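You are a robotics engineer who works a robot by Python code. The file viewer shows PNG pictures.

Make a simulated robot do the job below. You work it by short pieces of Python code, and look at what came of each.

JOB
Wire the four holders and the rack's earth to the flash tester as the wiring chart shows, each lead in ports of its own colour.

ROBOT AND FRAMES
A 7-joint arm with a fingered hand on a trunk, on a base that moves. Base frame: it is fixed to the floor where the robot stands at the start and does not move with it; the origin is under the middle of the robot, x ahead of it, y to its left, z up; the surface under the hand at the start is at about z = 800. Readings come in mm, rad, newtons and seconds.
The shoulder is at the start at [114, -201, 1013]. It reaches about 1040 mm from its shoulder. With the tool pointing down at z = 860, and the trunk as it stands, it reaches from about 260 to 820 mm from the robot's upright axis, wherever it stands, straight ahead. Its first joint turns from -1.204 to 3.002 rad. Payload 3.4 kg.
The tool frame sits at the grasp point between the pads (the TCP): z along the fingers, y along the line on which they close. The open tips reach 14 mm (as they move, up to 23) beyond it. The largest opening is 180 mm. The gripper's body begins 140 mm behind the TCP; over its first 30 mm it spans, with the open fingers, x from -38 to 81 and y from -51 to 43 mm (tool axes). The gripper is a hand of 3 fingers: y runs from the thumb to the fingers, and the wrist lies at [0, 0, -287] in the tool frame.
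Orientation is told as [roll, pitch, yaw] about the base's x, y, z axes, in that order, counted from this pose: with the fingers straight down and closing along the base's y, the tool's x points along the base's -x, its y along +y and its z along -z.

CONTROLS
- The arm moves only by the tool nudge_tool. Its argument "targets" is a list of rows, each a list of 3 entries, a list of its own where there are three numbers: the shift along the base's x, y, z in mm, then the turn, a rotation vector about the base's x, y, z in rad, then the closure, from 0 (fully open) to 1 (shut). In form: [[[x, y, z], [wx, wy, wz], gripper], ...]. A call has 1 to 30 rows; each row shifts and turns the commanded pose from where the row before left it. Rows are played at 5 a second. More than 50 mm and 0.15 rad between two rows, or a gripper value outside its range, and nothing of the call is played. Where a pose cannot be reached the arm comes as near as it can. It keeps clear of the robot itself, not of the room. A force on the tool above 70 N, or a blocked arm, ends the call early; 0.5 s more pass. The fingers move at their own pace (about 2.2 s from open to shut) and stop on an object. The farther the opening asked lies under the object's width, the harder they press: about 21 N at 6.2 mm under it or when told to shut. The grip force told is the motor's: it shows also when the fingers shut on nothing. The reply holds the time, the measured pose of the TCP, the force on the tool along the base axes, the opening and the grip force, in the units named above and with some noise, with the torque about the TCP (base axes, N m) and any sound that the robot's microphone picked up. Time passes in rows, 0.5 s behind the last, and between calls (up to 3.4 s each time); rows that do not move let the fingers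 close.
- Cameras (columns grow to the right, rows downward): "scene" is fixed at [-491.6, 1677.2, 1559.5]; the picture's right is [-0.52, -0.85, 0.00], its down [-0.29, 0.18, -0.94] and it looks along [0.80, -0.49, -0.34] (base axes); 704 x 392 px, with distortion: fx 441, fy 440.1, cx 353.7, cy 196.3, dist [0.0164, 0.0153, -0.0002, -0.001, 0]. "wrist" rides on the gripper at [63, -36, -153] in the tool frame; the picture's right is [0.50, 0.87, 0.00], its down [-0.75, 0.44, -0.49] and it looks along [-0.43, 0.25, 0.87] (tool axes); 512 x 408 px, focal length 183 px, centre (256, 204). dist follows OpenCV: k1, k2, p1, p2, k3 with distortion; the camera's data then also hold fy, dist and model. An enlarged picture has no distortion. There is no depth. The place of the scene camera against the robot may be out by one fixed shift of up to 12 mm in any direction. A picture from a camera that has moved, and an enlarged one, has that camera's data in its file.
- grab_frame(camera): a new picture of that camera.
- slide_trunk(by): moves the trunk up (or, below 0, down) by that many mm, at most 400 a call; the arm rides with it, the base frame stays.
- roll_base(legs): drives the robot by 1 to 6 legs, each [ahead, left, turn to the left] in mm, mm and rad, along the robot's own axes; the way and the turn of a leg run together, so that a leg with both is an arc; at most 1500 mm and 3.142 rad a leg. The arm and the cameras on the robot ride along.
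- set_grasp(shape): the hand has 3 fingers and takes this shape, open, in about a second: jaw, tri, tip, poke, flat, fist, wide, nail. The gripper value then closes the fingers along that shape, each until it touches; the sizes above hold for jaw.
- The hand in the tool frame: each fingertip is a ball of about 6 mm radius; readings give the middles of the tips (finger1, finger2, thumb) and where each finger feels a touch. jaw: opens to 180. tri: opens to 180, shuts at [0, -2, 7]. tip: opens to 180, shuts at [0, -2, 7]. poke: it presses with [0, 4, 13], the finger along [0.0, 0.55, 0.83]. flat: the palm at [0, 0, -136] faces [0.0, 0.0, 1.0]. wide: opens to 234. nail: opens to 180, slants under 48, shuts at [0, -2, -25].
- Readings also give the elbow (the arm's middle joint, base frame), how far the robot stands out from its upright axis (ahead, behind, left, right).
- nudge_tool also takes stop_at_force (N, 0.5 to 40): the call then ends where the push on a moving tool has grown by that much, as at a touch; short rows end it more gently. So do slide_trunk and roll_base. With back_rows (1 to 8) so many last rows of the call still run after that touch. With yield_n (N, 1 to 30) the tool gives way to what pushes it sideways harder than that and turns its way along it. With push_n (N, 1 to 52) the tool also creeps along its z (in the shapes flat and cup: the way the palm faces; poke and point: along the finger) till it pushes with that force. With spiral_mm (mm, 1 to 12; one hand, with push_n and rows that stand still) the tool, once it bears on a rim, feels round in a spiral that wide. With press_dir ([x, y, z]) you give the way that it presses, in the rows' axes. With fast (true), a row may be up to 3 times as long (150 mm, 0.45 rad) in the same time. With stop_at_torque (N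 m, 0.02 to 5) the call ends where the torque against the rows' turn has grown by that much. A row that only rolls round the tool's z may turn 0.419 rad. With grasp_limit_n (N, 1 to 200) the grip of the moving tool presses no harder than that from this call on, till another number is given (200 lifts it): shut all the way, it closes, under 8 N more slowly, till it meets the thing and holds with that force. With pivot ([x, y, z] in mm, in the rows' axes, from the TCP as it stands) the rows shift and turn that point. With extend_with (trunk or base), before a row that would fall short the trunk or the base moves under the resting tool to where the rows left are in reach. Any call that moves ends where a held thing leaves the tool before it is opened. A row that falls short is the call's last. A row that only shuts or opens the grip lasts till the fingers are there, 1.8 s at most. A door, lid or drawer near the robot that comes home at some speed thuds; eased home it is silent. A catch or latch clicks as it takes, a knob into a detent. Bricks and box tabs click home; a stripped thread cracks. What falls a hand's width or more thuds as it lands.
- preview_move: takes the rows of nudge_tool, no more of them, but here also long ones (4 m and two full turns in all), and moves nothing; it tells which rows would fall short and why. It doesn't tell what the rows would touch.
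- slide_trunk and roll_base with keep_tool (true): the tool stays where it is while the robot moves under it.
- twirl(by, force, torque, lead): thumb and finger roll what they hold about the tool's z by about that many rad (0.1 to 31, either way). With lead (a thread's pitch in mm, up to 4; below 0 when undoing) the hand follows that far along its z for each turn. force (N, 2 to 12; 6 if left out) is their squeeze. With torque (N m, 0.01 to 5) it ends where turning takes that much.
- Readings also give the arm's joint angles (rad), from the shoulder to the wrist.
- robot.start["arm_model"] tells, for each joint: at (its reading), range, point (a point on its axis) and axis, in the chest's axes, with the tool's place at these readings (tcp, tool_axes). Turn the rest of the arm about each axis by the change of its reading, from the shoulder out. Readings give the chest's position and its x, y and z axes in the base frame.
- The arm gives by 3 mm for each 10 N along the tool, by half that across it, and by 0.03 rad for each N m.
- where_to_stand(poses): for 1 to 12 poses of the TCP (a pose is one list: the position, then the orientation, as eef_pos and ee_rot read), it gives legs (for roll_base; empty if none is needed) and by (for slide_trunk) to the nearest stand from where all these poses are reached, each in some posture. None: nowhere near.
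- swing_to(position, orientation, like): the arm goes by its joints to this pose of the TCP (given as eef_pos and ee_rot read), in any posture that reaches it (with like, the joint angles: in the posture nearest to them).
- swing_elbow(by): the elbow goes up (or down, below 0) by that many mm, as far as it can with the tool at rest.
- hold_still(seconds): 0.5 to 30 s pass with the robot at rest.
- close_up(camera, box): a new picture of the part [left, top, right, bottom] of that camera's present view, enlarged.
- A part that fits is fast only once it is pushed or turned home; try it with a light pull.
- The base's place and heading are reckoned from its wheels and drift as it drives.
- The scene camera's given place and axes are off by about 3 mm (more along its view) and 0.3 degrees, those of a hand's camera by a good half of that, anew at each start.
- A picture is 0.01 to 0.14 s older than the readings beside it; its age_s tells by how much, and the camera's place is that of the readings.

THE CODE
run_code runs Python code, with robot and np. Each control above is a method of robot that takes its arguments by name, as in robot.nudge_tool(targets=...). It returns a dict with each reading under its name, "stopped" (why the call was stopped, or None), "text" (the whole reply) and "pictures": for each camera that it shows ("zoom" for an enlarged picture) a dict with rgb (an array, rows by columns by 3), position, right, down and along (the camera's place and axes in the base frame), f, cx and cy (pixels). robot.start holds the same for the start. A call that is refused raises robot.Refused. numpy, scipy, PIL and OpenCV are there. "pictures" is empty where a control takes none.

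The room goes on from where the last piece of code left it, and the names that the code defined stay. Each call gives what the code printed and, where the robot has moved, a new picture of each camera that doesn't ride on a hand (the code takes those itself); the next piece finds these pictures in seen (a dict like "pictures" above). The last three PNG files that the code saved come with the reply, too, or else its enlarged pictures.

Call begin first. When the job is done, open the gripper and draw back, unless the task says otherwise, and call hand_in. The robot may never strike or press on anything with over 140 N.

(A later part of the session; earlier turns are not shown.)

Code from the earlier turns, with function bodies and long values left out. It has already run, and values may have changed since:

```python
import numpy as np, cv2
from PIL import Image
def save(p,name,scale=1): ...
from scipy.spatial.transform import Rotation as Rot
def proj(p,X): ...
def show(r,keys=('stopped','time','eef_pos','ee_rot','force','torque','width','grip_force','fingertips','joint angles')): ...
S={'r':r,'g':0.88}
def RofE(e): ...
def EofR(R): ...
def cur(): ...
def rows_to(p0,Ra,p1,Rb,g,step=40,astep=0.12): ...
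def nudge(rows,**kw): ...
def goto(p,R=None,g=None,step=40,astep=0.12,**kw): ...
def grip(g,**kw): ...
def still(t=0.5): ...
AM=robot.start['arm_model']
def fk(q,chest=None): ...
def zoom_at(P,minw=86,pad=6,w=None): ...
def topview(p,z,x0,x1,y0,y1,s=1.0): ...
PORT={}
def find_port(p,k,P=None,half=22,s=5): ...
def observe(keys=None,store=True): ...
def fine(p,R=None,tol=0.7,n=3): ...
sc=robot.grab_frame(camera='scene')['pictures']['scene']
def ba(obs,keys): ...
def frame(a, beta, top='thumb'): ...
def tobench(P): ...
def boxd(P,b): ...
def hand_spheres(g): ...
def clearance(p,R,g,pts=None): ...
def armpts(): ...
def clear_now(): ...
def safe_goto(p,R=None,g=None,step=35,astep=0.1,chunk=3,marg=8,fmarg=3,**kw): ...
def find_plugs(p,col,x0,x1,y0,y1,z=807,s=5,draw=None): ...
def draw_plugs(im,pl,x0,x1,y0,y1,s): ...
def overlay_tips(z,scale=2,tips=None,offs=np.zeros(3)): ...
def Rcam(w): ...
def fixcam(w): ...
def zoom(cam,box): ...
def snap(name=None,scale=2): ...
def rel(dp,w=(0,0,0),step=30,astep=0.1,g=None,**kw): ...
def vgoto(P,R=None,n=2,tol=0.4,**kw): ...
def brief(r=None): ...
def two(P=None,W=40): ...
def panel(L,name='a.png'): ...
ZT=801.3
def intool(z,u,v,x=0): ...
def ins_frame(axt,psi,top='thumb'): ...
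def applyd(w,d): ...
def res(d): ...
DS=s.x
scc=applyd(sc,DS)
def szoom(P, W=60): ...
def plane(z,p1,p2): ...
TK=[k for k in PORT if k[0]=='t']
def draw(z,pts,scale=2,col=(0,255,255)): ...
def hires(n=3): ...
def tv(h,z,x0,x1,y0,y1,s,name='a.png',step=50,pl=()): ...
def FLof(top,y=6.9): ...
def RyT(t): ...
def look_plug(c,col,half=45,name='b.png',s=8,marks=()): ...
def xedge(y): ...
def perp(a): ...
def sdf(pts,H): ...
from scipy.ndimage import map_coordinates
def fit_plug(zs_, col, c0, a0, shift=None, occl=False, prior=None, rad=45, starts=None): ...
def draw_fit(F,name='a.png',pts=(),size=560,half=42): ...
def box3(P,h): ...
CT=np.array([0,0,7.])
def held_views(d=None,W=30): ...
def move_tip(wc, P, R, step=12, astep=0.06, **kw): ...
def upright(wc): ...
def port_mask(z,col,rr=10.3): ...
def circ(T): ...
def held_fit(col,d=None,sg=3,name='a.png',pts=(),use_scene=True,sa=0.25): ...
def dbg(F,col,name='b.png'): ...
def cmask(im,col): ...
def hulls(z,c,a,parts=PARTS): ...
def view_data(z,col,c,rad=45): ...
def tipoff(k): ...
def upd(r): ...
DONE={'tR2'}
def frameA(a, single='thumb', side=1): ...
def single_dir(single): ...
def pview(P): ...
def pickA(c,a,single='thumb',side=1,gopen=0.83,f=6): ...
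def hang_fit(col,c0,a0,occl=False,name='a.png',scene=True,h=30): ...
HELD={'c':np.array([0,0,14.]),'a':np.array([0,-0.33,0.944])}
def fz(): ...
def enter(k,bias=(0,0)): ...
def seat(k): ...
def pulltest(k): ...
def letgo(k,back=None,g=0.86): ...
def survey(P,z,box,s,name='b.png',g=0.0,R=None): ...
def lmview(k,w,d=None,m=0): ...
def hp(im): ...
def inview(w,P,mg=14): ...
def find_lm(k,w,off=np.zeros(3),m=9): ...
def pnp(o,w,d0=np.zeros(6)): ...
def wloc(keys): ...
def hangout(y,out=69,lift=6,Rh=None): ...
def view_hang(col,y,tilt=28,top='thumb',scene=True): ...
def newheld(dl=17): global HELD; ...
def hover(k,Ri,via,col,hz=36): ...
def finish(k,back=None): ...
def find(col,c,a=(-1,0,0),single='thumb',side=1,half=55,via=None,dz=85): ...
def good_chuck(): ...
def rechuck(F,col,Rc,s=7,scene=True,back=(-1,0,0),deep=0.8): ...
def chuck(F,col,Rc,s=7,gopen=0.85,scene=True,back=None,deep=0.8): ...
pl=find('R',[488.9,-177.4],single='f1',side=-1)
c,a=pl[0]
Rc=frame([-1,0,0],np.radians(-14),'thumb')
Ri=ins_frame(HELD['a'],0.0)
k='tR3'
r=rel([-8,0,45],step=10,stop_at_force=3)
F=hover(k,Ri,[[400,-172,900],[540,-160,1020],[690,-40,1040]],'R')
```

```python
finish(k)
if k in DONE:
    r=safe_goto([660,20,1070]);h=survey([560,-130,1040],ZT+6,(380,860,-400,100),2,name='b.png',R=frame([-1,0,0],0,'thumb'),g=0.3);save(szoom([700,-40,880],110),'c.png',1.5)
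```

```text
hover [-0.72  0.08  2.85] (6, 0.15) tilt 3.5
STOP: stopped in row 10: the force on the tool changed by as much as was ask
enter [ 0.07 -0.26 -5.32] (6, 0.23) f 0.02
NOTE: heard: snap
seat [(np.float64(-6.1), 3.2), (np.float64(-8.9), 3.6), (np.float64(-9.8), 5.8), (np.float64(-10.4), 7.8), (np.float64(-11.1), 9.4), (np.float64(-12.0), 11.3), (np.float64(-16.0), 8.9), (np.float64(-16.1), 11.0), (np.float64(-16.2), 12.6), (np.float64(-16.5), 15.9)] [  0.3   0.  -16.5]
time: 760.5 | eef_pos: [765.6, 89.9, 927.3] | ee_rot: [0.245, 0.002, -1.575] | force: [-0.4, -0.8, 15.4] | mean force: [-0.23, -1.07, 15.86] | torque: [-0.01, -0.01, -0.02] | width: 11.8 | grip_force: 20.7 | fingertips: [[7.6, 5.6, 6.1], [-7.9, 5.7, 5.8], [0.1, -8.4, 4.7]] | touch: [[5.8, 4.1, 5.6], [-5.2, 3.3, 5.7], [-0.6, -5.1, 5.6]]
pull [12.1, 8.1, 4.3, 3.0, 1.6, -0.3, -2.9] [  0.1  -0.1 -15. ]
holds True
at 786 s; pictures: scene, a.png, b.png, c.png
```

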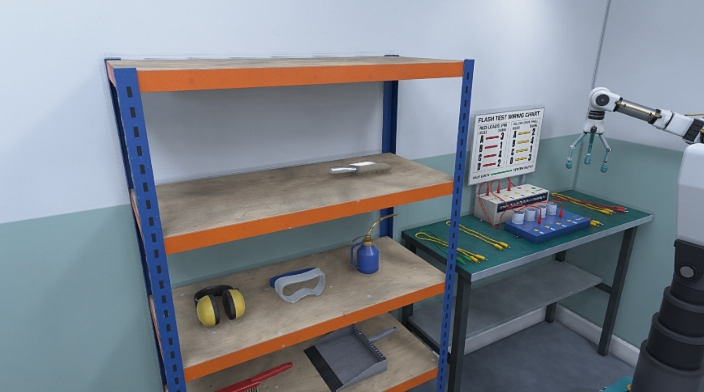

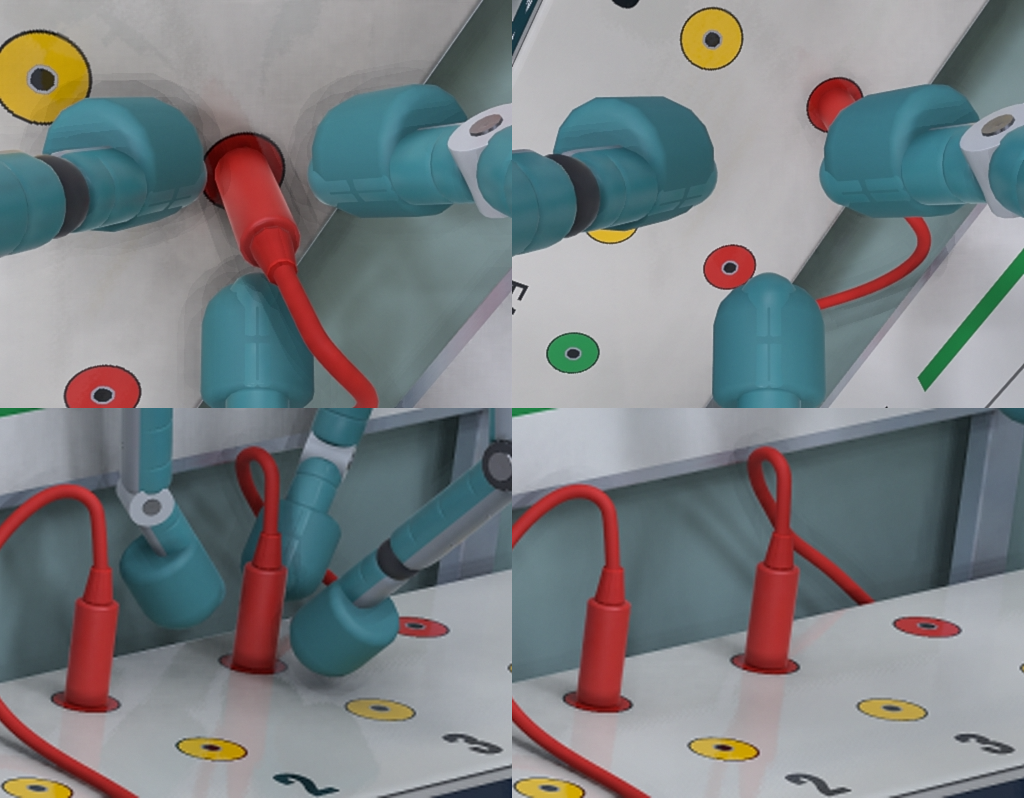

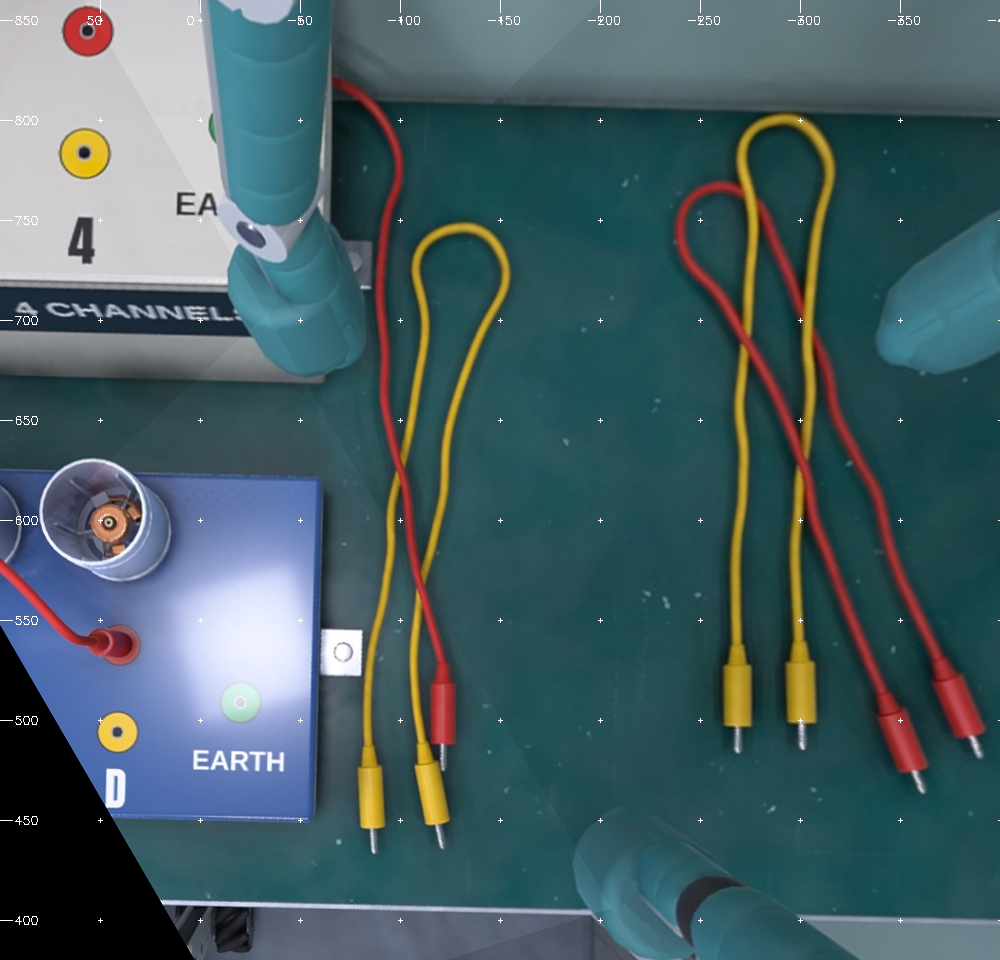

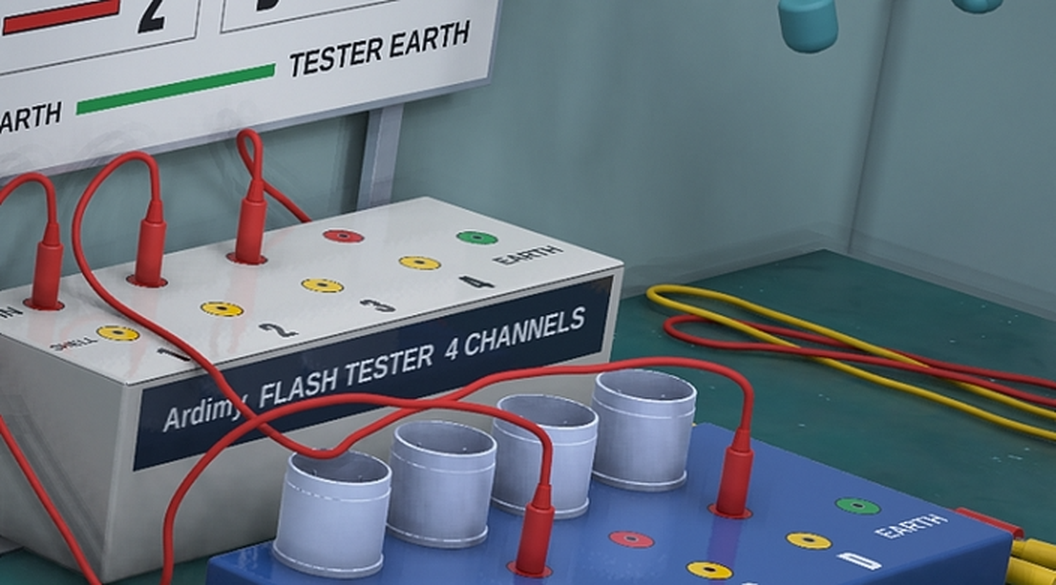

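```python
h1=h
r=safe_goto([640,-230,940],frame([-1,0,0],np.radians(-15),'f1'),g=0.3);still(0.6);print(clear_now(),S['r']['joint angles'])
z2=zoom_at(box3([770,-70,860],90));save(z2,'a.png',2)
uv=proj(h1,box3([770,-70,860],90));lo=uv.min(0).astype(int);hi=uv.max(0).astype(int);print(lo,hi)
Image.fromarray(h1['rgb'][lo[1]:hi[1],lo[0]:hi[0]]).resize(((hi[0]-lo[0])*2,(hi[1]-lo[1])*2)).save('b.png')
def cable3d(views,col,lo,hi,step=3):
    G=np.stack(np.meshgrid(*[np.arange(l,h_,step) for l,h_ in zip(lo,hi)],indexing='ij'),-1).reshape(-1,3).astype(float)
    cost=np.zeros(len(G))
    for z in views:
        m=cmask(np.ascontiguousarray(z['rgb']).astype(np.uint8),col).astype(np.uint8);dt=cv2.distanceTransform(1-m,cv2.DIST_L2,3)
        uv=proj(z,G)-0.5;dep=(G-z['position'])@z['along']
        cost=np.maximum(cost,map_coordinates(dt,[uv[:,1],uv[:,0]],order=1,cval=1e3)*dep/z['f'])
    return G[cost<0.6]
P=cable3d([h1,z2],'R',[620,-160,800],[830,-60,920])
for x in np.arange(630,830,15):
    q=P[np.abs(P[:,0]-x)<3]
    if len(q): print(x,q.mean(0).round(0),q.std(0).round(0),len(q))
```

```text
{'finger': (105.8, 'tester'), 'palm': (172.7, 'backwall'), 'wrist': (162.8, 'rwall'), 'camera': (141.2, 'rwall'), 'forearm': (118.2, 'rwall'), 'upperarm': (125.2, 'rwall')} [1.363, 1.077, -1.286, 1.47, 1.349, -1.375, -1.723]
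[875 310] [1474  771]
630 [630. -99. 802.] [2. 1. 2.] 8
645 [645. -95. 804.] [1. 1. 3.] 10
660 [660. -93. 807.] [1. 1. 4.] 11
675 [676. -92. 805.] [1. 1. 3.] 11
690 [690. -92. 805.] [1. 2. 3.] 12
705 [706. -90. 806.] [1. 1. 3.] 12
720 [720. -90. 805.] [2. 2. 3.] 12
735 [735. -91. 806.] [1. 1. 2.] 7
750 [750. -92. 804.] [2. 2. 3.] 12
765 [766. -98. 803.] [2. 2. 3.] 10
780 [ 780. -100.  800.] [2. 0. 0.] 2
795 [795. -81. 825.] [ 1. 12. 17.] 17
810 [810. -79. 810.] [1. 7. 7.] 45
825 [824. -68. 801.] [0. 1. 1.] 3
at 796 s; pictures: scene, a.png, b.png
```

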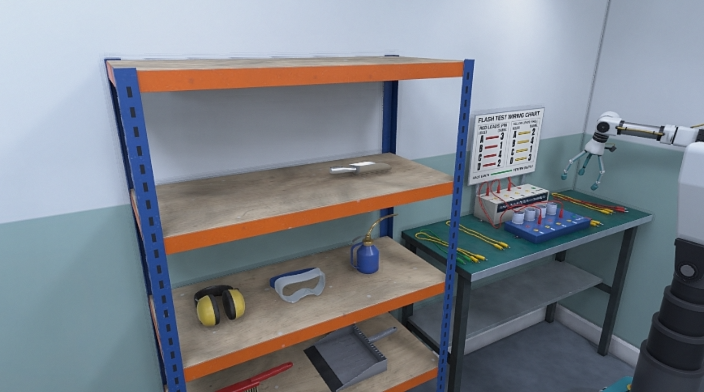

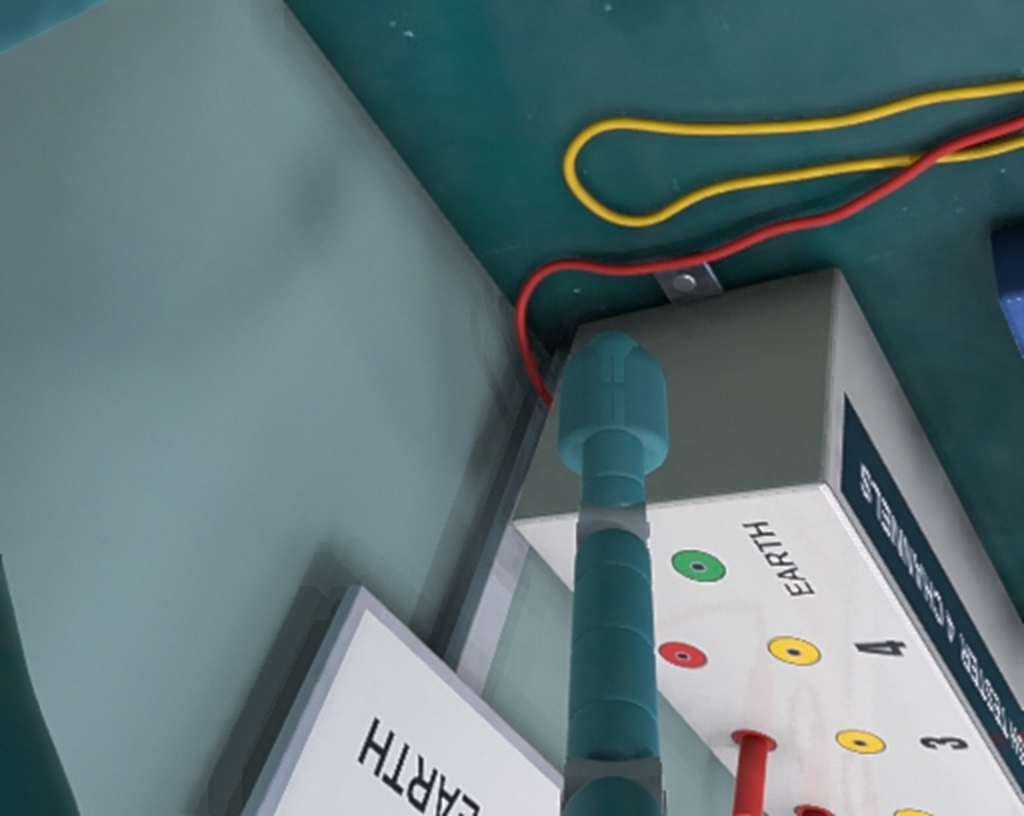

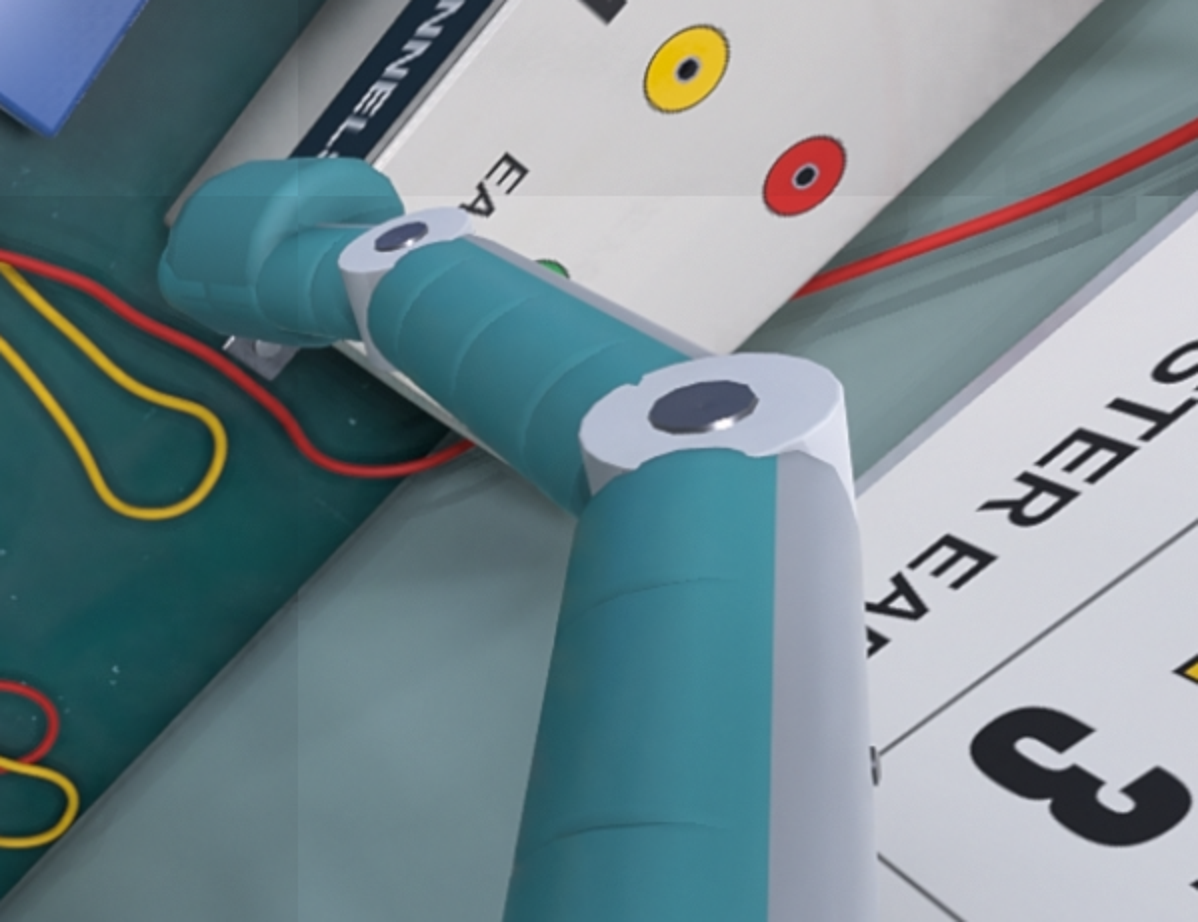

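```python
k='tR3';newheld(15);Ri=ins_frame(HELD['a'],0.0)
Cp=PORT[k]+[0,0,22.5];Pg=Cp-Ri@CT
r=safe_goto([640,-150,1030],frame([-1,0,0],np.radians(-15),'thumb'),g=0.85)
r=safe_goto(Pg+[-50,0,85],Ri);r=safe_goto(Pg+[-30,0,35],Ri,step=15);still(0.6)
def mgoto(P,keys,R=None,n=3,tol=0.7,**kw):
    for i in range(n):
        wc,d,q=wloc(keys);dp=np.array(P)-wc['tcp'];dw=np.zeros(3) if R is None else Rot.from_matrix(R@wc['R'].T).as_rotvec()
        if np.linalg.norm(dp)<tol: break
        r=rel(dp,dw,**kw)
        if r['stopped']: break
    wc,d,q=wloc(keys);print('mgoto',(wc['tcp']-P).round(1),q);return wc
mgoto(Pg+[-20,0,8],TK,Ri,n=2,step=6,stop_at_force=2);mgoto(Pg+[0.5,0,0],TK,Ri,n=6,step=3,stop_at_force=2)
L=[two(Cp,30)]
S['g']=1.0
r=upd(robot.nudge_tool(targets=[[[0,0,0],[0,0,0],1.0]]*3,grasp_limit_n=6))
r=upd(robot.nudge_tool(targets=[[[0,0,0],[0,0,0],1.0]]*4,grasp_limit_n=200));brief();good_chuck();L.append(two(Cp,30));panel(L)
```

```text
mgoto [ 0.3  0.1 -0.6] (7, 0.07)
mgoto [-0.5  1.3  0.1] (6, 0.18)
time: 820.0 | eef_pos: [766.3, 92.9, 932.7] | ee_rot: [0.262, -0.002, -1.567] | force: [-1.6, 1.9, 0.2] | mean force: [-0.75, 0.41, -0.11] | torque: [0.03, 0.07, 0.02] | width: 8.7 | grip_force: 14.7 | fingertips: [[6.1, 3.9, 5.9], [-10.3, 5.8, 6.7], [-0.1, -7.8, 6.1]] | touch: [[2.9, 2.9, 6.0], [-6.4, 4.4, 6.8], [-1.1, -4.7, 7.1]]
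chuck ok False [-2.5  1. ] 9.1
at 820 s; pictures: scene, a.png
```

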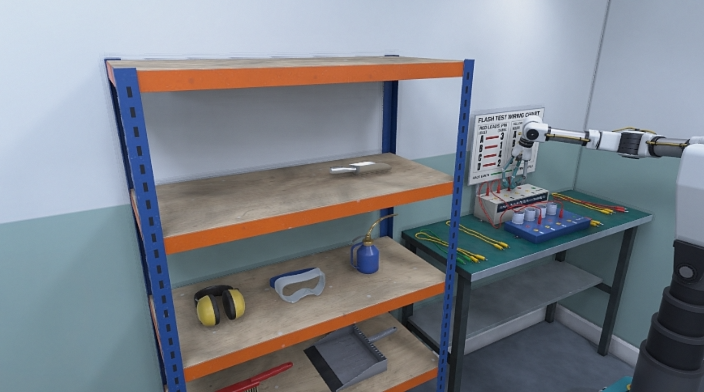

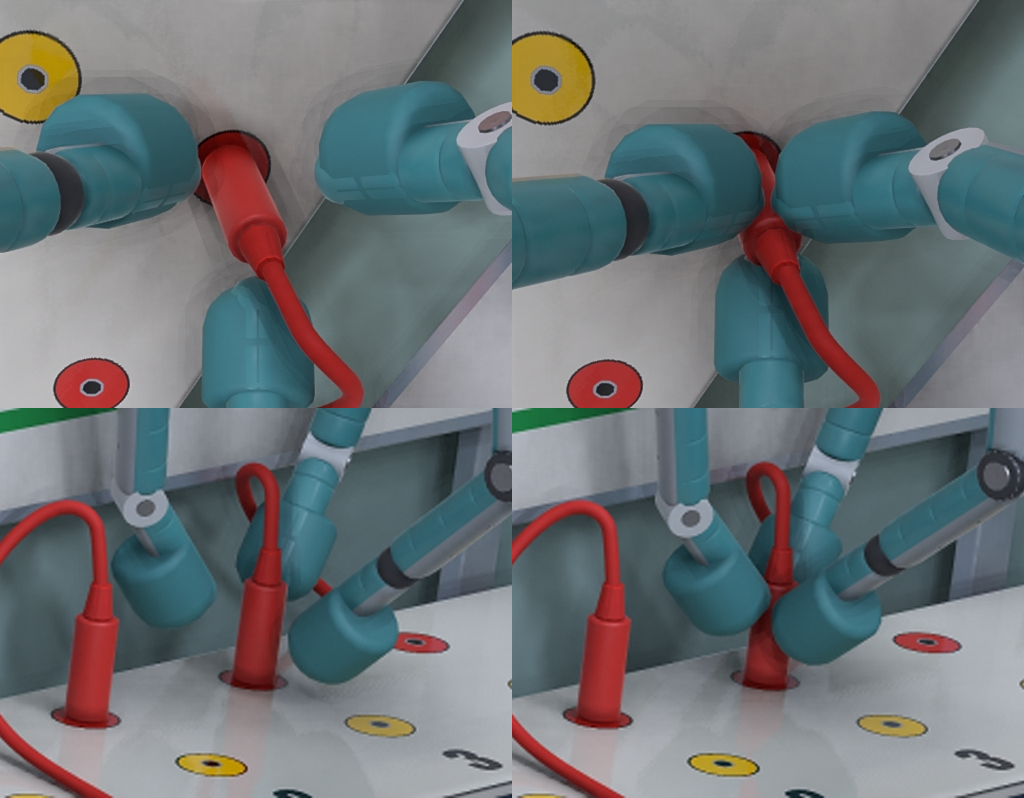

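```python
import inspect
print(cur());brief()
save(szoom([620,60,880],200),'b.png',1.5)
panel([two()],'a.png')
```

```text
(array([766.3,  92.9, 932.7]), array([[-3.79631008e-03,  9.65864958e-01,  2.59018283e-01],
       [ 9.99990794e-01,  4.18478566e-03, -9.48437628e-04],
       [-1.99999867e-03,  2.59012298e-01, -9.65871953e-01]]))
time: 820.0 | eef_pos: [766.3, 92.9, 932.7] | ee_rot: [0.262, -0.002, -1.567] | force: [-1.6, 1.9, 0.2] | mean force: [-0.75, 0.41, -0.11] | torque: [0.03, 0.07, 0.02] | width: 8.7 | grip_force: 14.7 | fingertips: [[6.1, 3.9, 5.9], [-10.3, 5.8, 6.7], [-0.1, -7.8, 6.1]] | touch: [[2.9, 2.9, 6.0], [-6.4, 4.4, 6.8], [-1.1, -4.7, 7.1]]
at 820 s; pictures: b.png, a.png
```

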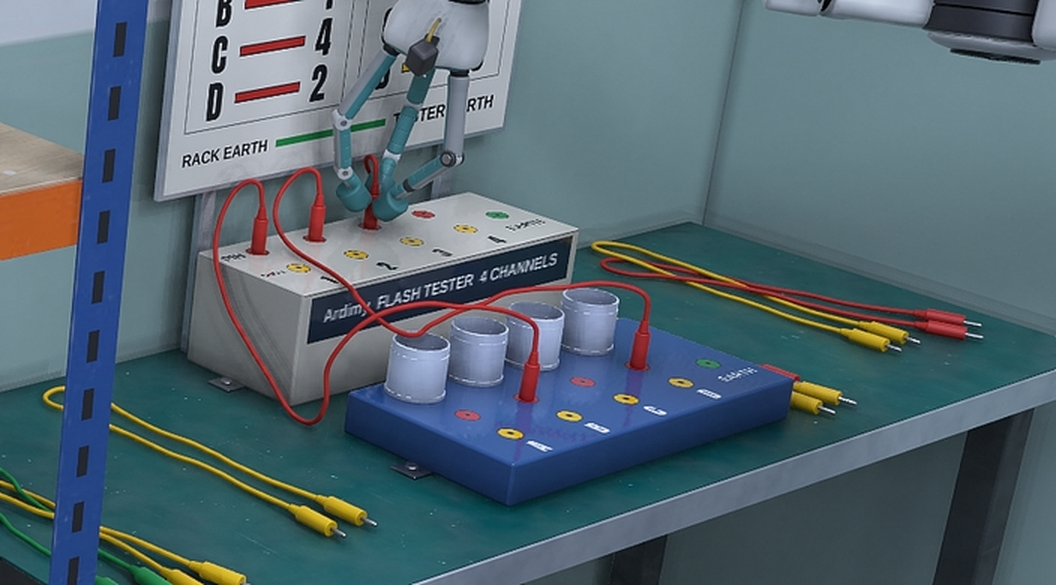

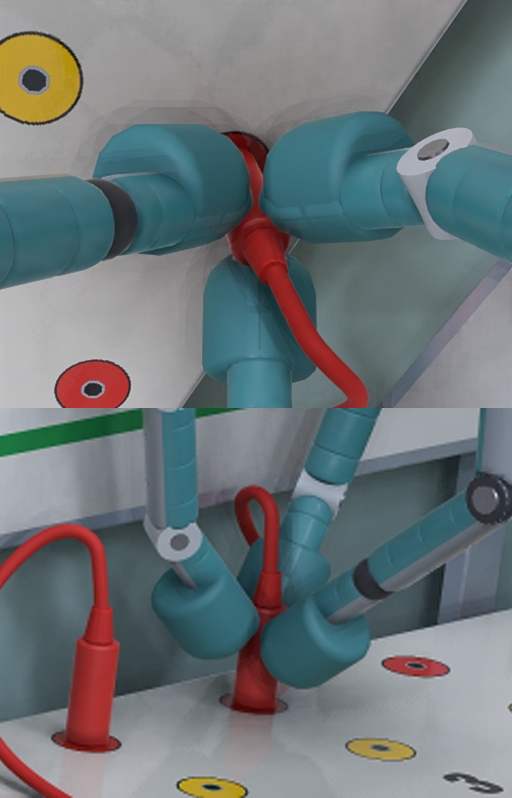

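```python
grip(0.86);still(0.6)
rel([0,-2.2,0],step=1.2,stop_at_force=3);still(0.5)
S['g']=1.0
r=upd(robot.nudge_tool(targets=[[[0,0,0],[0,0,0],1.0]]*3,grasp_limit_n=6))
r=upd(robot.nudge_tool(targets=[[[0,0,0],[0,0,0],1.0]]*4,grasp_limit_n=14));brief();good_chuck()
r=upd(robot.nudge_tool(targets=[[[0,0,0],[0,0,0],1.0]]*3,grasp_limit_n=200));brief();good_chuck()
panel([two()],'a.png')
```

```text
time: 826.3 | eef_pos: [766.2, 91.1, 930.7] | ee_rot: [0.264, -0.002, -1.567] | force: [-1.5, 0.0, -0.5] | mean force: [-0.32, -0.47, -0.03] | torque: [0.01, 0.0, -0.01] | width: 9.3 | grip_force: 9.7 | fingertips: [[8.7, 3.6, 7.6], [-9.1, 5.2, 7.2], [0.8, -8.6, 5.9]] | touch: [[5.0, 3.4, 7.2], [-5.3, 3.5, 6.5], [-0.4, -4.9, 6.4]]
chuck ok True [-0.5  0.9] 9.6
time: 827.0 | eef_pos: [766.2, 91.2, 930.6] | ee_rot: [0.262, -0.002, -1.567] | force: [-2.0, -0.5, 0.1] | mean force: [-0.92, -0.46, -0.04] | torque: [-0.02, 0.0, 0.02] | width: 9.4 | grip_force: 14.6 | fingertips: [[8.7, 3.6, 7.6], [-9.1, 5.2, 7.2], [-0.2, -7.6, 5.9]] | touch: [[4.7, 3.2, 7.5], [-4.6, 4.2, 7.1], [0.0, -4.6, 6.1]]
chuck ok True [-0.4  1.7] 9.3
at 827 s; pictures: scene, a.png
```

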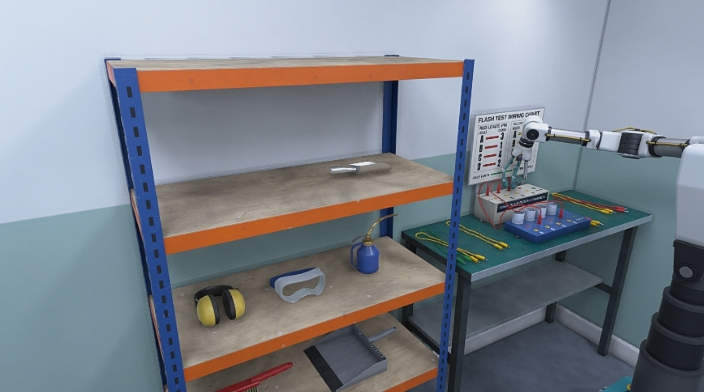

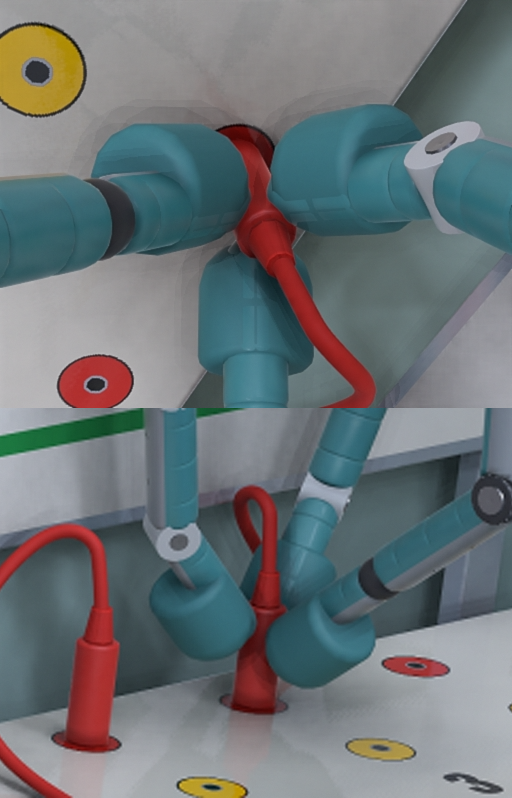

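```python
log=[]
z0=cur()[0][2]
for i in range(12):
    r=rel([0,0,2],step=1,stop_at_force=20);f=fz();log.append((round(cur()[0][2]-z0,1),round(f,1)))
    if r['stopped'] or f<-22: break
    if i>2 and abs(f)<1.0 and cur()[0][2]-z0>8: break
print(log);brief()
panel([two()],'a.png')
```

```text
NOTE: heard: pop
[(np.float64(0.3), -4.6), (np.float64(3.0), -7.9), (np.float64(4.9), -9.8), (np.float64(10.4), 2.0), (np.float64(11.8), -0.3)]
time: 834.6 | eef_pos: [767.2, 90.4, 942.4] | ee_rot: [0.261, -0.002, -1.568] | force: [-1.3, 0.7, -0.7] | mean force: [-1.04, 0.25, -0.27] | torque: [-0.02, 0.08, 0.01] | width: 8.3 | grip_force: 14.6 | fingertips: [[8.2, 4.3, 7.2], [-8.8, 5.3, 6.9], [-0.2, -7.6, 5.9]] | touch: [[5.1, 4.1, 6.5], [-5.7, 4.2, 7.4], [0.1, -4.9, 6.9]]
at 835 s; pictures: scene, a.png
```

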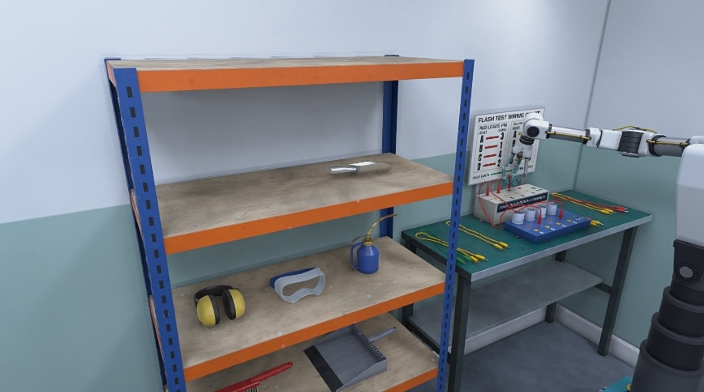

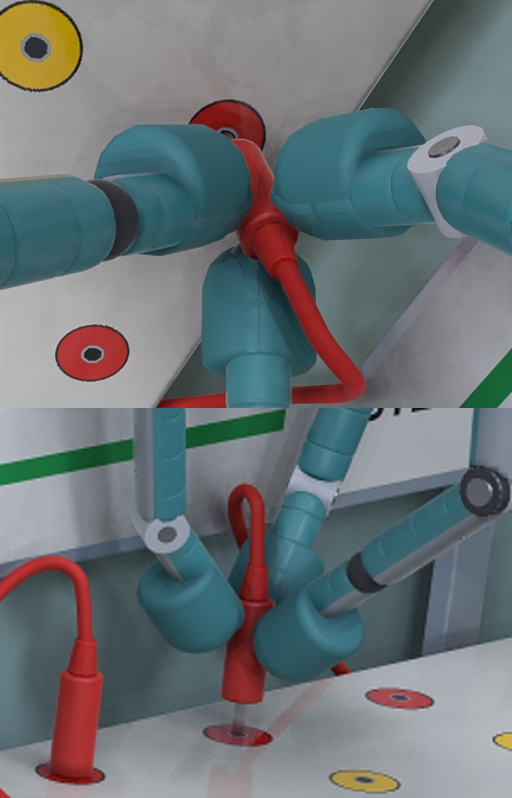

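```python
DONE.discard('tR3')
r=rel([0,0,20],step=5,stop_at_force=4);brief()
r=rel([-15,-20,50],step=10,stop_at_force=4);brief()
if not r['stopped']:
    r=safe_goto([730,-60,1070],Ri,step=20,stop_at_force=4);brief()
print(clear_now())
save(szoom([640,-40,900],200),'b.png',1.5)
snap('a.png')
```

```text
time: 835.9 | eef_pos: [766.0, 89.0, 961.8] | ee_rot: [0.263, -0.002, -1.568] | force: [-0.5, -0.4, 0.2] | torque: [0.04, 0.01, 0.02] | width: 8.0 | grip_force: 15.1 | fingertips: [[8.2, 4.3, 7.2], [-9.3, 6.3, 7.4], [-0.5, -8.2, 7.4]] | touch: [[5.6, 4.2, 6.9], [-6.1, 4.1, 7.0], [-0.3, -4.2, 7.1]]
time: 838.5 | eef_pos: [751.6, 70.5, 1010.8] | ee_rot: [0.263, -0.002, -1.568] | force: [-0.5, -0.4, -0.4] | torque: [0.04, 0.02, 0.01] | width: 8.6 | grip_force: 14.6 | fingertips: [[9.5, 4.8, 6.9], [-9.3, 6.3, 7.4], [0.2, -8.1, 6.1]] | touch: [[4.6, 3.7, 7.3], [-4.5, 5.0, 7.2], [-0.5, -4.0, 7.0]]
time: 845.8 | eef_pos: [729.8, -61.3, 1071.3] | ee_rot: [0.263, -0.002, -1.568] | force: [1.1, -0.2, 0.3] | torque: [-0.02, 0.0, 0.0] | width: 7.4 | grip_force: 14.0 | fingertips: [[7.9, 6.4, 7.6], [-9.3, 6.3, 7.4], [0.0, -8.6, 7.6]] | touch: [[4.4, 5.0, 6.9], [-5.3, 5.0, 6.6], [0.1, -3.8, 7.8]]
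{'finger': (47.0, 'chart'), 'palm': (60.2, 'chart'), 'wrist': (96.9, 'chart'), 'camera': (124.4, 'chart'), 'forearm': (108.0, 'chart'), 'upperarm': (240.2, 'rwall')}
at 846 s; pictures: scene, b.png, a.png
```

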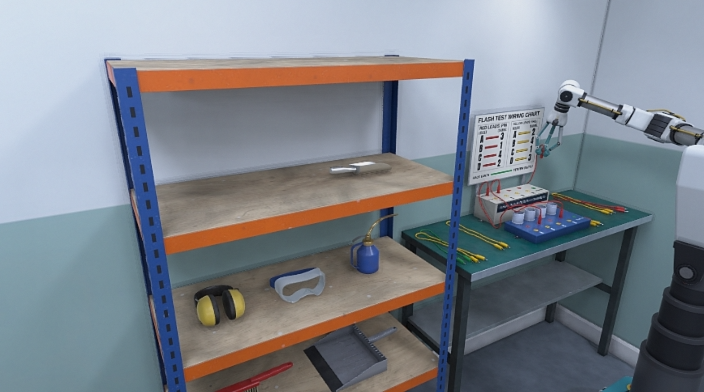

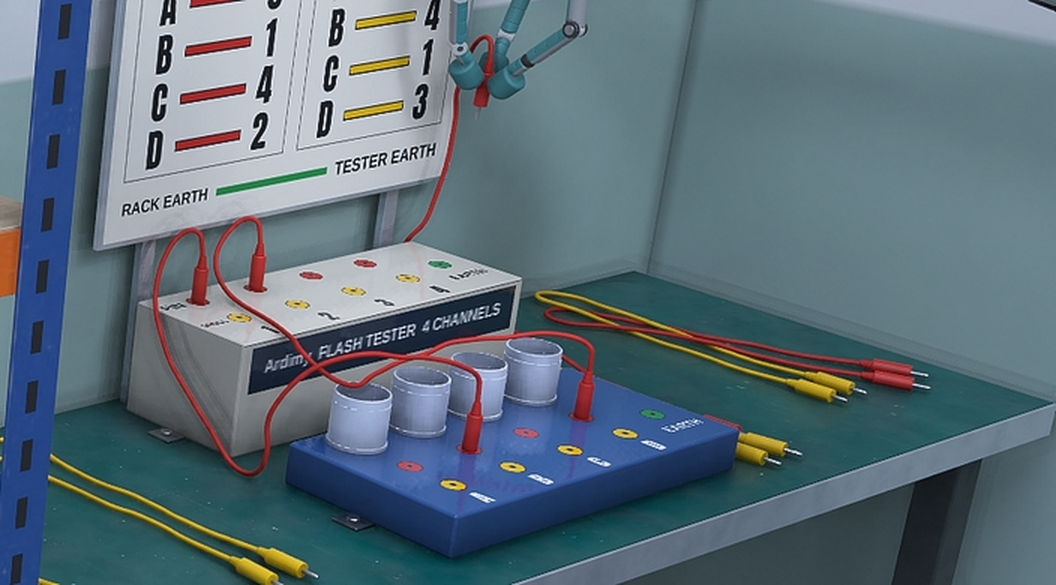

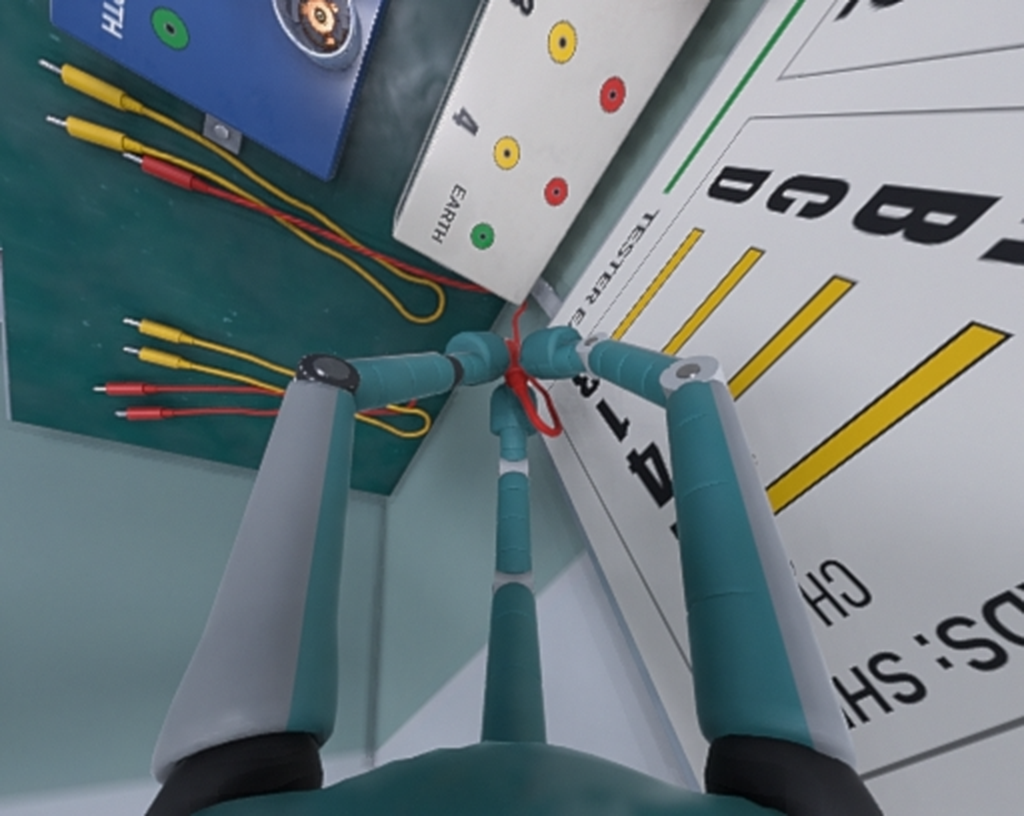

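```python
r=safe_goto([720,-160,1070],Ri,step=20,stop_at_force=4);brief()
if r is not None: r=safe_goto([650,-160,1060],Ri,step=20,stop_at_force=4);brief()
print(clear_now());still(0.8)
h=hires(3);tv(h,ZT+3,420,830,-260,0,2.4,'a.png')
save(szoom([640,-40,900],200),'b.png',1.5)
```

```text
time: 850.9 | eef_pos: [719.7, -158.5, 1070.3] | ee_rot: [0.264, 0.0, -1.574] | force: [0.0, -0.4, -0.3] | torque: [0.04, 0.03, 0.02] | width: 7.4 | grip_force: 14.7 | fingertips: [[7.9, 6.4, 7.6], [-9.3, 6.3, 7.4], [0.0, -8.6, 7.6]] | touch: [[4.7, 4.9, 6.2], [-5.0, 4.6, 7.0], [-0.5, -3.8, 7.9]]
time: 854.8 | eef_pos: [649.3, -160.6, 1059.9] | ee_rot: [0.264, -0.002, -1.567] | force: [-0.6, -0.3, 0.2] | torque: [0.02, 0.01, 0.02] | width: 7.4 | grip_force: 14.2 | fingertips: [[7.9, 6.4, 7.6], [-9.3, 6.3, 7.4], [0.0, -8.6, 7.6]] | touch: [[4.2, 5.0, 6.0], [-5.0, 5.7, 7.6], [0.0, -4.5, 6.8]]
{'finger': (127.4, 'chart'), 'palm': (143.7, 'chart'), 'wrist': (167.6, 'chart'), 'camera': (202.7, 'chart'), 'forearm': (141.3, 'rwall'), 'upperarm': (148.3, 'rwall')}
at 856 s; pictures: scene, a.png, b.png
```

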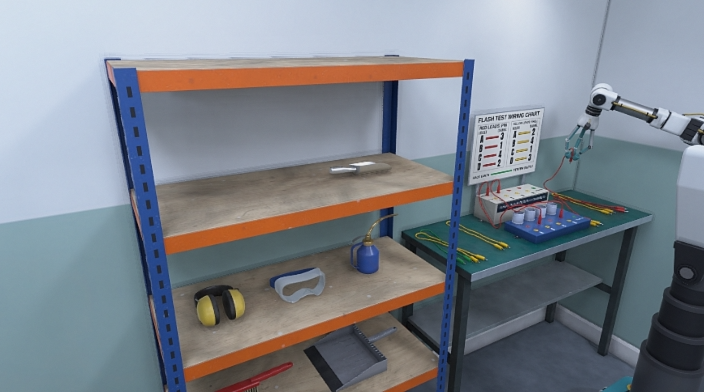

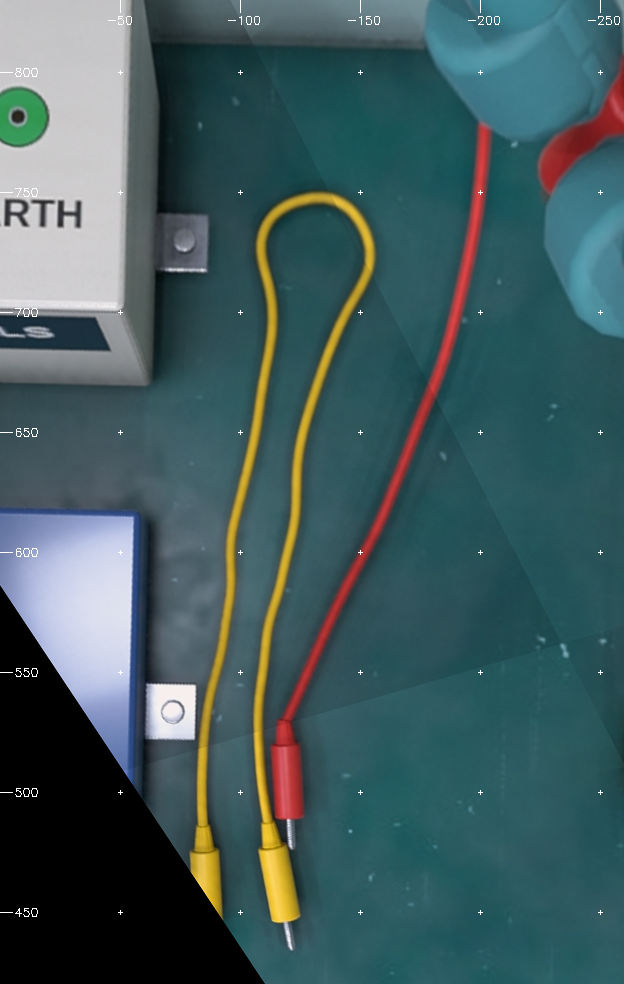

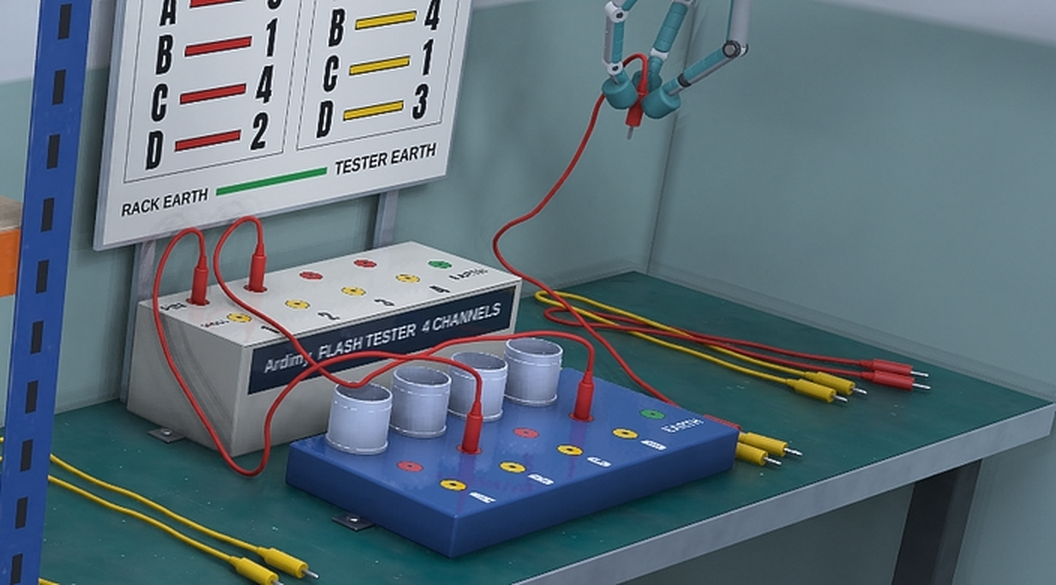

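```python
for psi in [0,-15,-30,-45,-60]:
    R_=ins_frame(HELD['a'],np.radians(psi));P_=PORT['tR3']+[0,0,-16]-R_@HELD['tip']
    print(psi,clearance(P_,R_,1.0),clearance(P_,R_,0.86)['finger'])
p0,R0_=cur()
for P_ in [[520,-125,1400],[360,-60,1400],[360,-60,1300]]:
    print(P_,robot.preview_move(targets=rows_to(p0,R0_,np.array(P_,float),Ri,1.0,200,0.4))['text'][:300])
print(S['r']['text'])
```

```text
0 {'finger': (16.5, 'chart'), 'palm': (29.4, 'chart'), 'wrist': (41.0, 'chart'), 'camera': (93.4, 'chart')} (12.9, 'chart')
-15 {'finger': (8.2, 'chart'), 'palm': (28.1, 'chart'), 'wrist': (38.8, 'chart'), 'camera': (73.5, 'chart')} (4.9, 'chart')
-30 {'finger': (-3.3, 'chart'), 'palm': (23.8, 'chart'), 'wrist': (31.5, 'chart'), 'camera': (49.1, 'chart')} (-5.7, 'chart')
-45 {'finger': (-12.8, 'chart'), 'palm': (16.6, 'chart'), 'wrist': (19.5, 'chart'), 'camera': (22.1, 'chart')} (-15.5, 'chart')
-60 {'finger': (-19.6, 'chart'), 'palm': (7.2, 'chart'), 'wrist': (3.7, 'chart'), 'camera': (-5.9, 'chart')} (-22.5, 'chart')
[520, -125, 1400] every row is in reach
fingertips at the last pose, as now bent (base frame): [[529.0, -117.0, 1394.0], [529.0, -134.0, 1394.0], [515.0, -125.0, 1391.0]]
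[360, -60, 1400] every row is in reach
fingertips at the last pose, as now bent (base frame): [[369.0, -52.0, 1394.0], [369.0, -69.0, 1394.0], [355.0, -60.0, 1391.0]]
[360, -60, 1300] every row is in reach
fingertips at the last pose, as now bent (base frame): [[369.0, -52.0, 1294.0], [369.0, -69.0, 1294.0], [355.0, -60.0, 1291.0]]
time: 855.6
eef_pos: [649.0, -160.6, 1059.8]
ee_rot: [0.264, 0.0, -1.567]
force: [-0.4, -0.4, -0.1]
mean force: [0.01, -0.08, -0.25]
torque: [0.0, 0.03, -0.01]
width: 7.4
grip_force: 14.2
shape: jaw
fingertips: [[7.9, 6.4, 7.6], [-9.3, 6.3, 7.4], [0.0, -8.6, 7.6]]
touch: [[5.3, 4.6, 6.4], [-4.9, 4.9, 6.8], [0.3, -3.9, 6.6]]
joint angles: [1.543, 0.976, -1.21, 1.525, 1.377, -1.642, 0.503]
elbow: [227.4, -238.9, 1229.2]
trunk travel left (down, up): [-343.0, 199.0]
robot x, y, heading: [-45.9, 265.8, -0.003]
stands out: [716.0, 274.0, 260.0, 588.0]
chest position: [-25.5, 256.6, 1235.9]
chest axes: [[0.999, -0.0028, -0.0448], [0.003, 1.0, 0.0054], [0.0447, -0.0055, 0.999]]
stops so far: 1
at 856 s; pictures: scene
```

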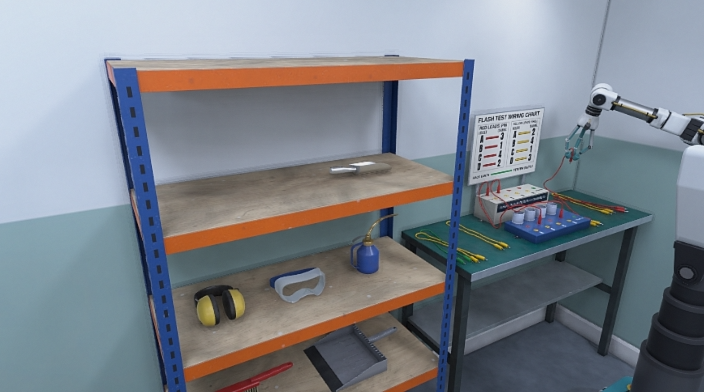

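```python
r=safe_goto([500,-135,1240],Ri,step=20);brief();print(clear_now(),S['r']['joint angles'])
still(0.8)
save(szoom([520,-100,1020],240),'b.png',1.5)
snap('a.png')
```

```text
time: 860.6 | eef_pos: [500.8, -136.4, 1237.6] | ee_rot: [0.26, 0.0, -1.577] | force: [-0.3, -0.2, -0.2] | torque: [-0.01, -0.02, 0.02] | width: 7.6 | grip_force: 14.8 | fingertips: [[10.0, 4.3, 7.2], [-7.7, 6.6, 6.9], [0.0, -8.6, 7.6]] | touch: [[4.7, 5.4, 6.0], [-4.9, 5.6, 6.8], [-0.2, -3.4, 7.9]]
{'finger': (271.1, 'rwall'), 'palm': (276.5, 'rwall'), 'wrist': (255.9, 'rwall'), 'camera': (369.8, 'chart'), 'forearm': (100.1, 'rwall'), 'upperarm': (107.1, 'rwall')} [1.925, 1.154, -1.236, 1.868, 1.709, -1.936, 0.742]
Traceback (most recent call last):
  File "code98", line 4, in <module>
    save(szoom([520,-100,1020],240),'b.png',1.5)
         ~~~~~^^^^^^^^^^^^^^^^^^^^^
  File "code29", line 28, in szoom
    return applyd(zoom('scene',[uv[0]-W/2,uv[1]-H/2,uv[0]+W/2,uv[1]+H/2]),DS)
                  ~~~~^^^^^^^^^^^^^^^^^^^^^^^^^^^^^^^^^^^^^^^^^^^^^^^^^^^
  File "code20", line 13, in zoom
    z=robot.close_up(camera=cam,box=[int(b) for b in box])['pictures']['zoom']
      ~~~~~~~~~~~~~~^^^^^^^^^^^^^^^^^^^^^^^^^^^^^^^^^^^^^^
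Refused: 710 is not a number from 0 to 704
at 862 s; pictures: scene
```

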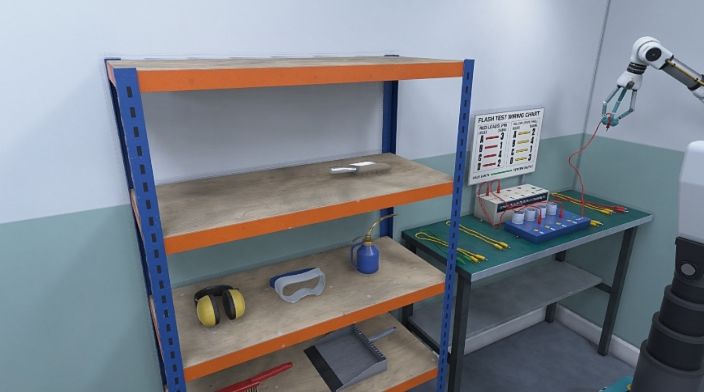

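```python
def szoom(P,W=60):
    uv=proj(scc,np.array(P,float));x=(uv[0]-sc['cx'])/sc['f'];y=(uv[1]-sc['cy'])/sc['f'];r2=x*x+y*y
    k=1+0.0164*r2+0.0153*r2*r2;uv=np.array([sc['cx']+x*k*sc['f'],sc['cy']+y*k*sc['f']]);H=W*392/704
    uv[0]=np.clip(uv[0],W/2+0.01,704-W/2-0.01);uv[1]=np.clip(uv[1],H/2+0.01,392-H/2-0.01)
    return applyd(zoom('scene',[uv[0]-W/2,uv[1]-H/2,uv[0]+W/2,uv[1]+H/2]),DS)
print([(a.get('range')) for a in (AM['joints'] if 'joints' in AM else AM)] if True else '')
r=safe_goto([490,-135,1365],Ri,step=12);brief();print(clear_now(),S['r']['joint angles'])
still(1.0)
save(szoom([520,-100,1060],330),'b.png',1.5)
snap('a.png')
```

```text
Traceback (most recent call last):
  File "code99", line 7, in <module>
    print([(a.get('range')) for a in (AM['joints'] if 'joints' in AM else AM)] if True else '')
            ^^^^^
AttributeError: 'str' object has no attribute 'get'
at 862 s; pictures: none, as the robot has not moved
```

```python
print(AM.get('range'))
r=safe_goto([490,-135,1365],Ri,step=12);brief();print(clear_now(),S['r']['joint angles'])
still(1.0)
save(szoom([520,-100,1060],330),'b.png',1.5)
snap('a.png')
```

```text
[[-1.15192, 2.96706], [-0.40143, 2.56563], [-2.56563, 2.56563], [0.03491, 2.51327], [-2.86234, 2.86234], [-2.00713, 2.00713], [-3.00197, 3.00197]]
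time: 866.4 | eef_pos: [490.0, -135.4, 1366.6] | ee_rot: [0.258, 0.0, -1.568] | force: [-0.6, 0.5, -1.1] | torque: [-0.05, -0.02, -0.01] | width: 7.6 | grip_force: 14.6 | fingertips: [[10.0, 4.3, 7.2], [-7.7, 6.6, 6.9], [0.0, -8.6, 7.6]] | touch: [[5.8, 4.8, 5.9], [-5.2, 4.7, 6.9], [-0.5, -3.4, 6.6]]
{'finger': (271.9, 'rwall'), 'palm': (276.8, 'rwall'), 'wrist': (256.0, 'rwall'), 'camera': (369.8, 'rwall'), 'forearm': (136.5, 'rwall'), 'upperarm': (143.5, 'rwall')} [2.405, 0.986, -1.559, 1.566, 1.885, -2.023, 0.648]
at 867 s; pictures: scene, b.png, a.png
```

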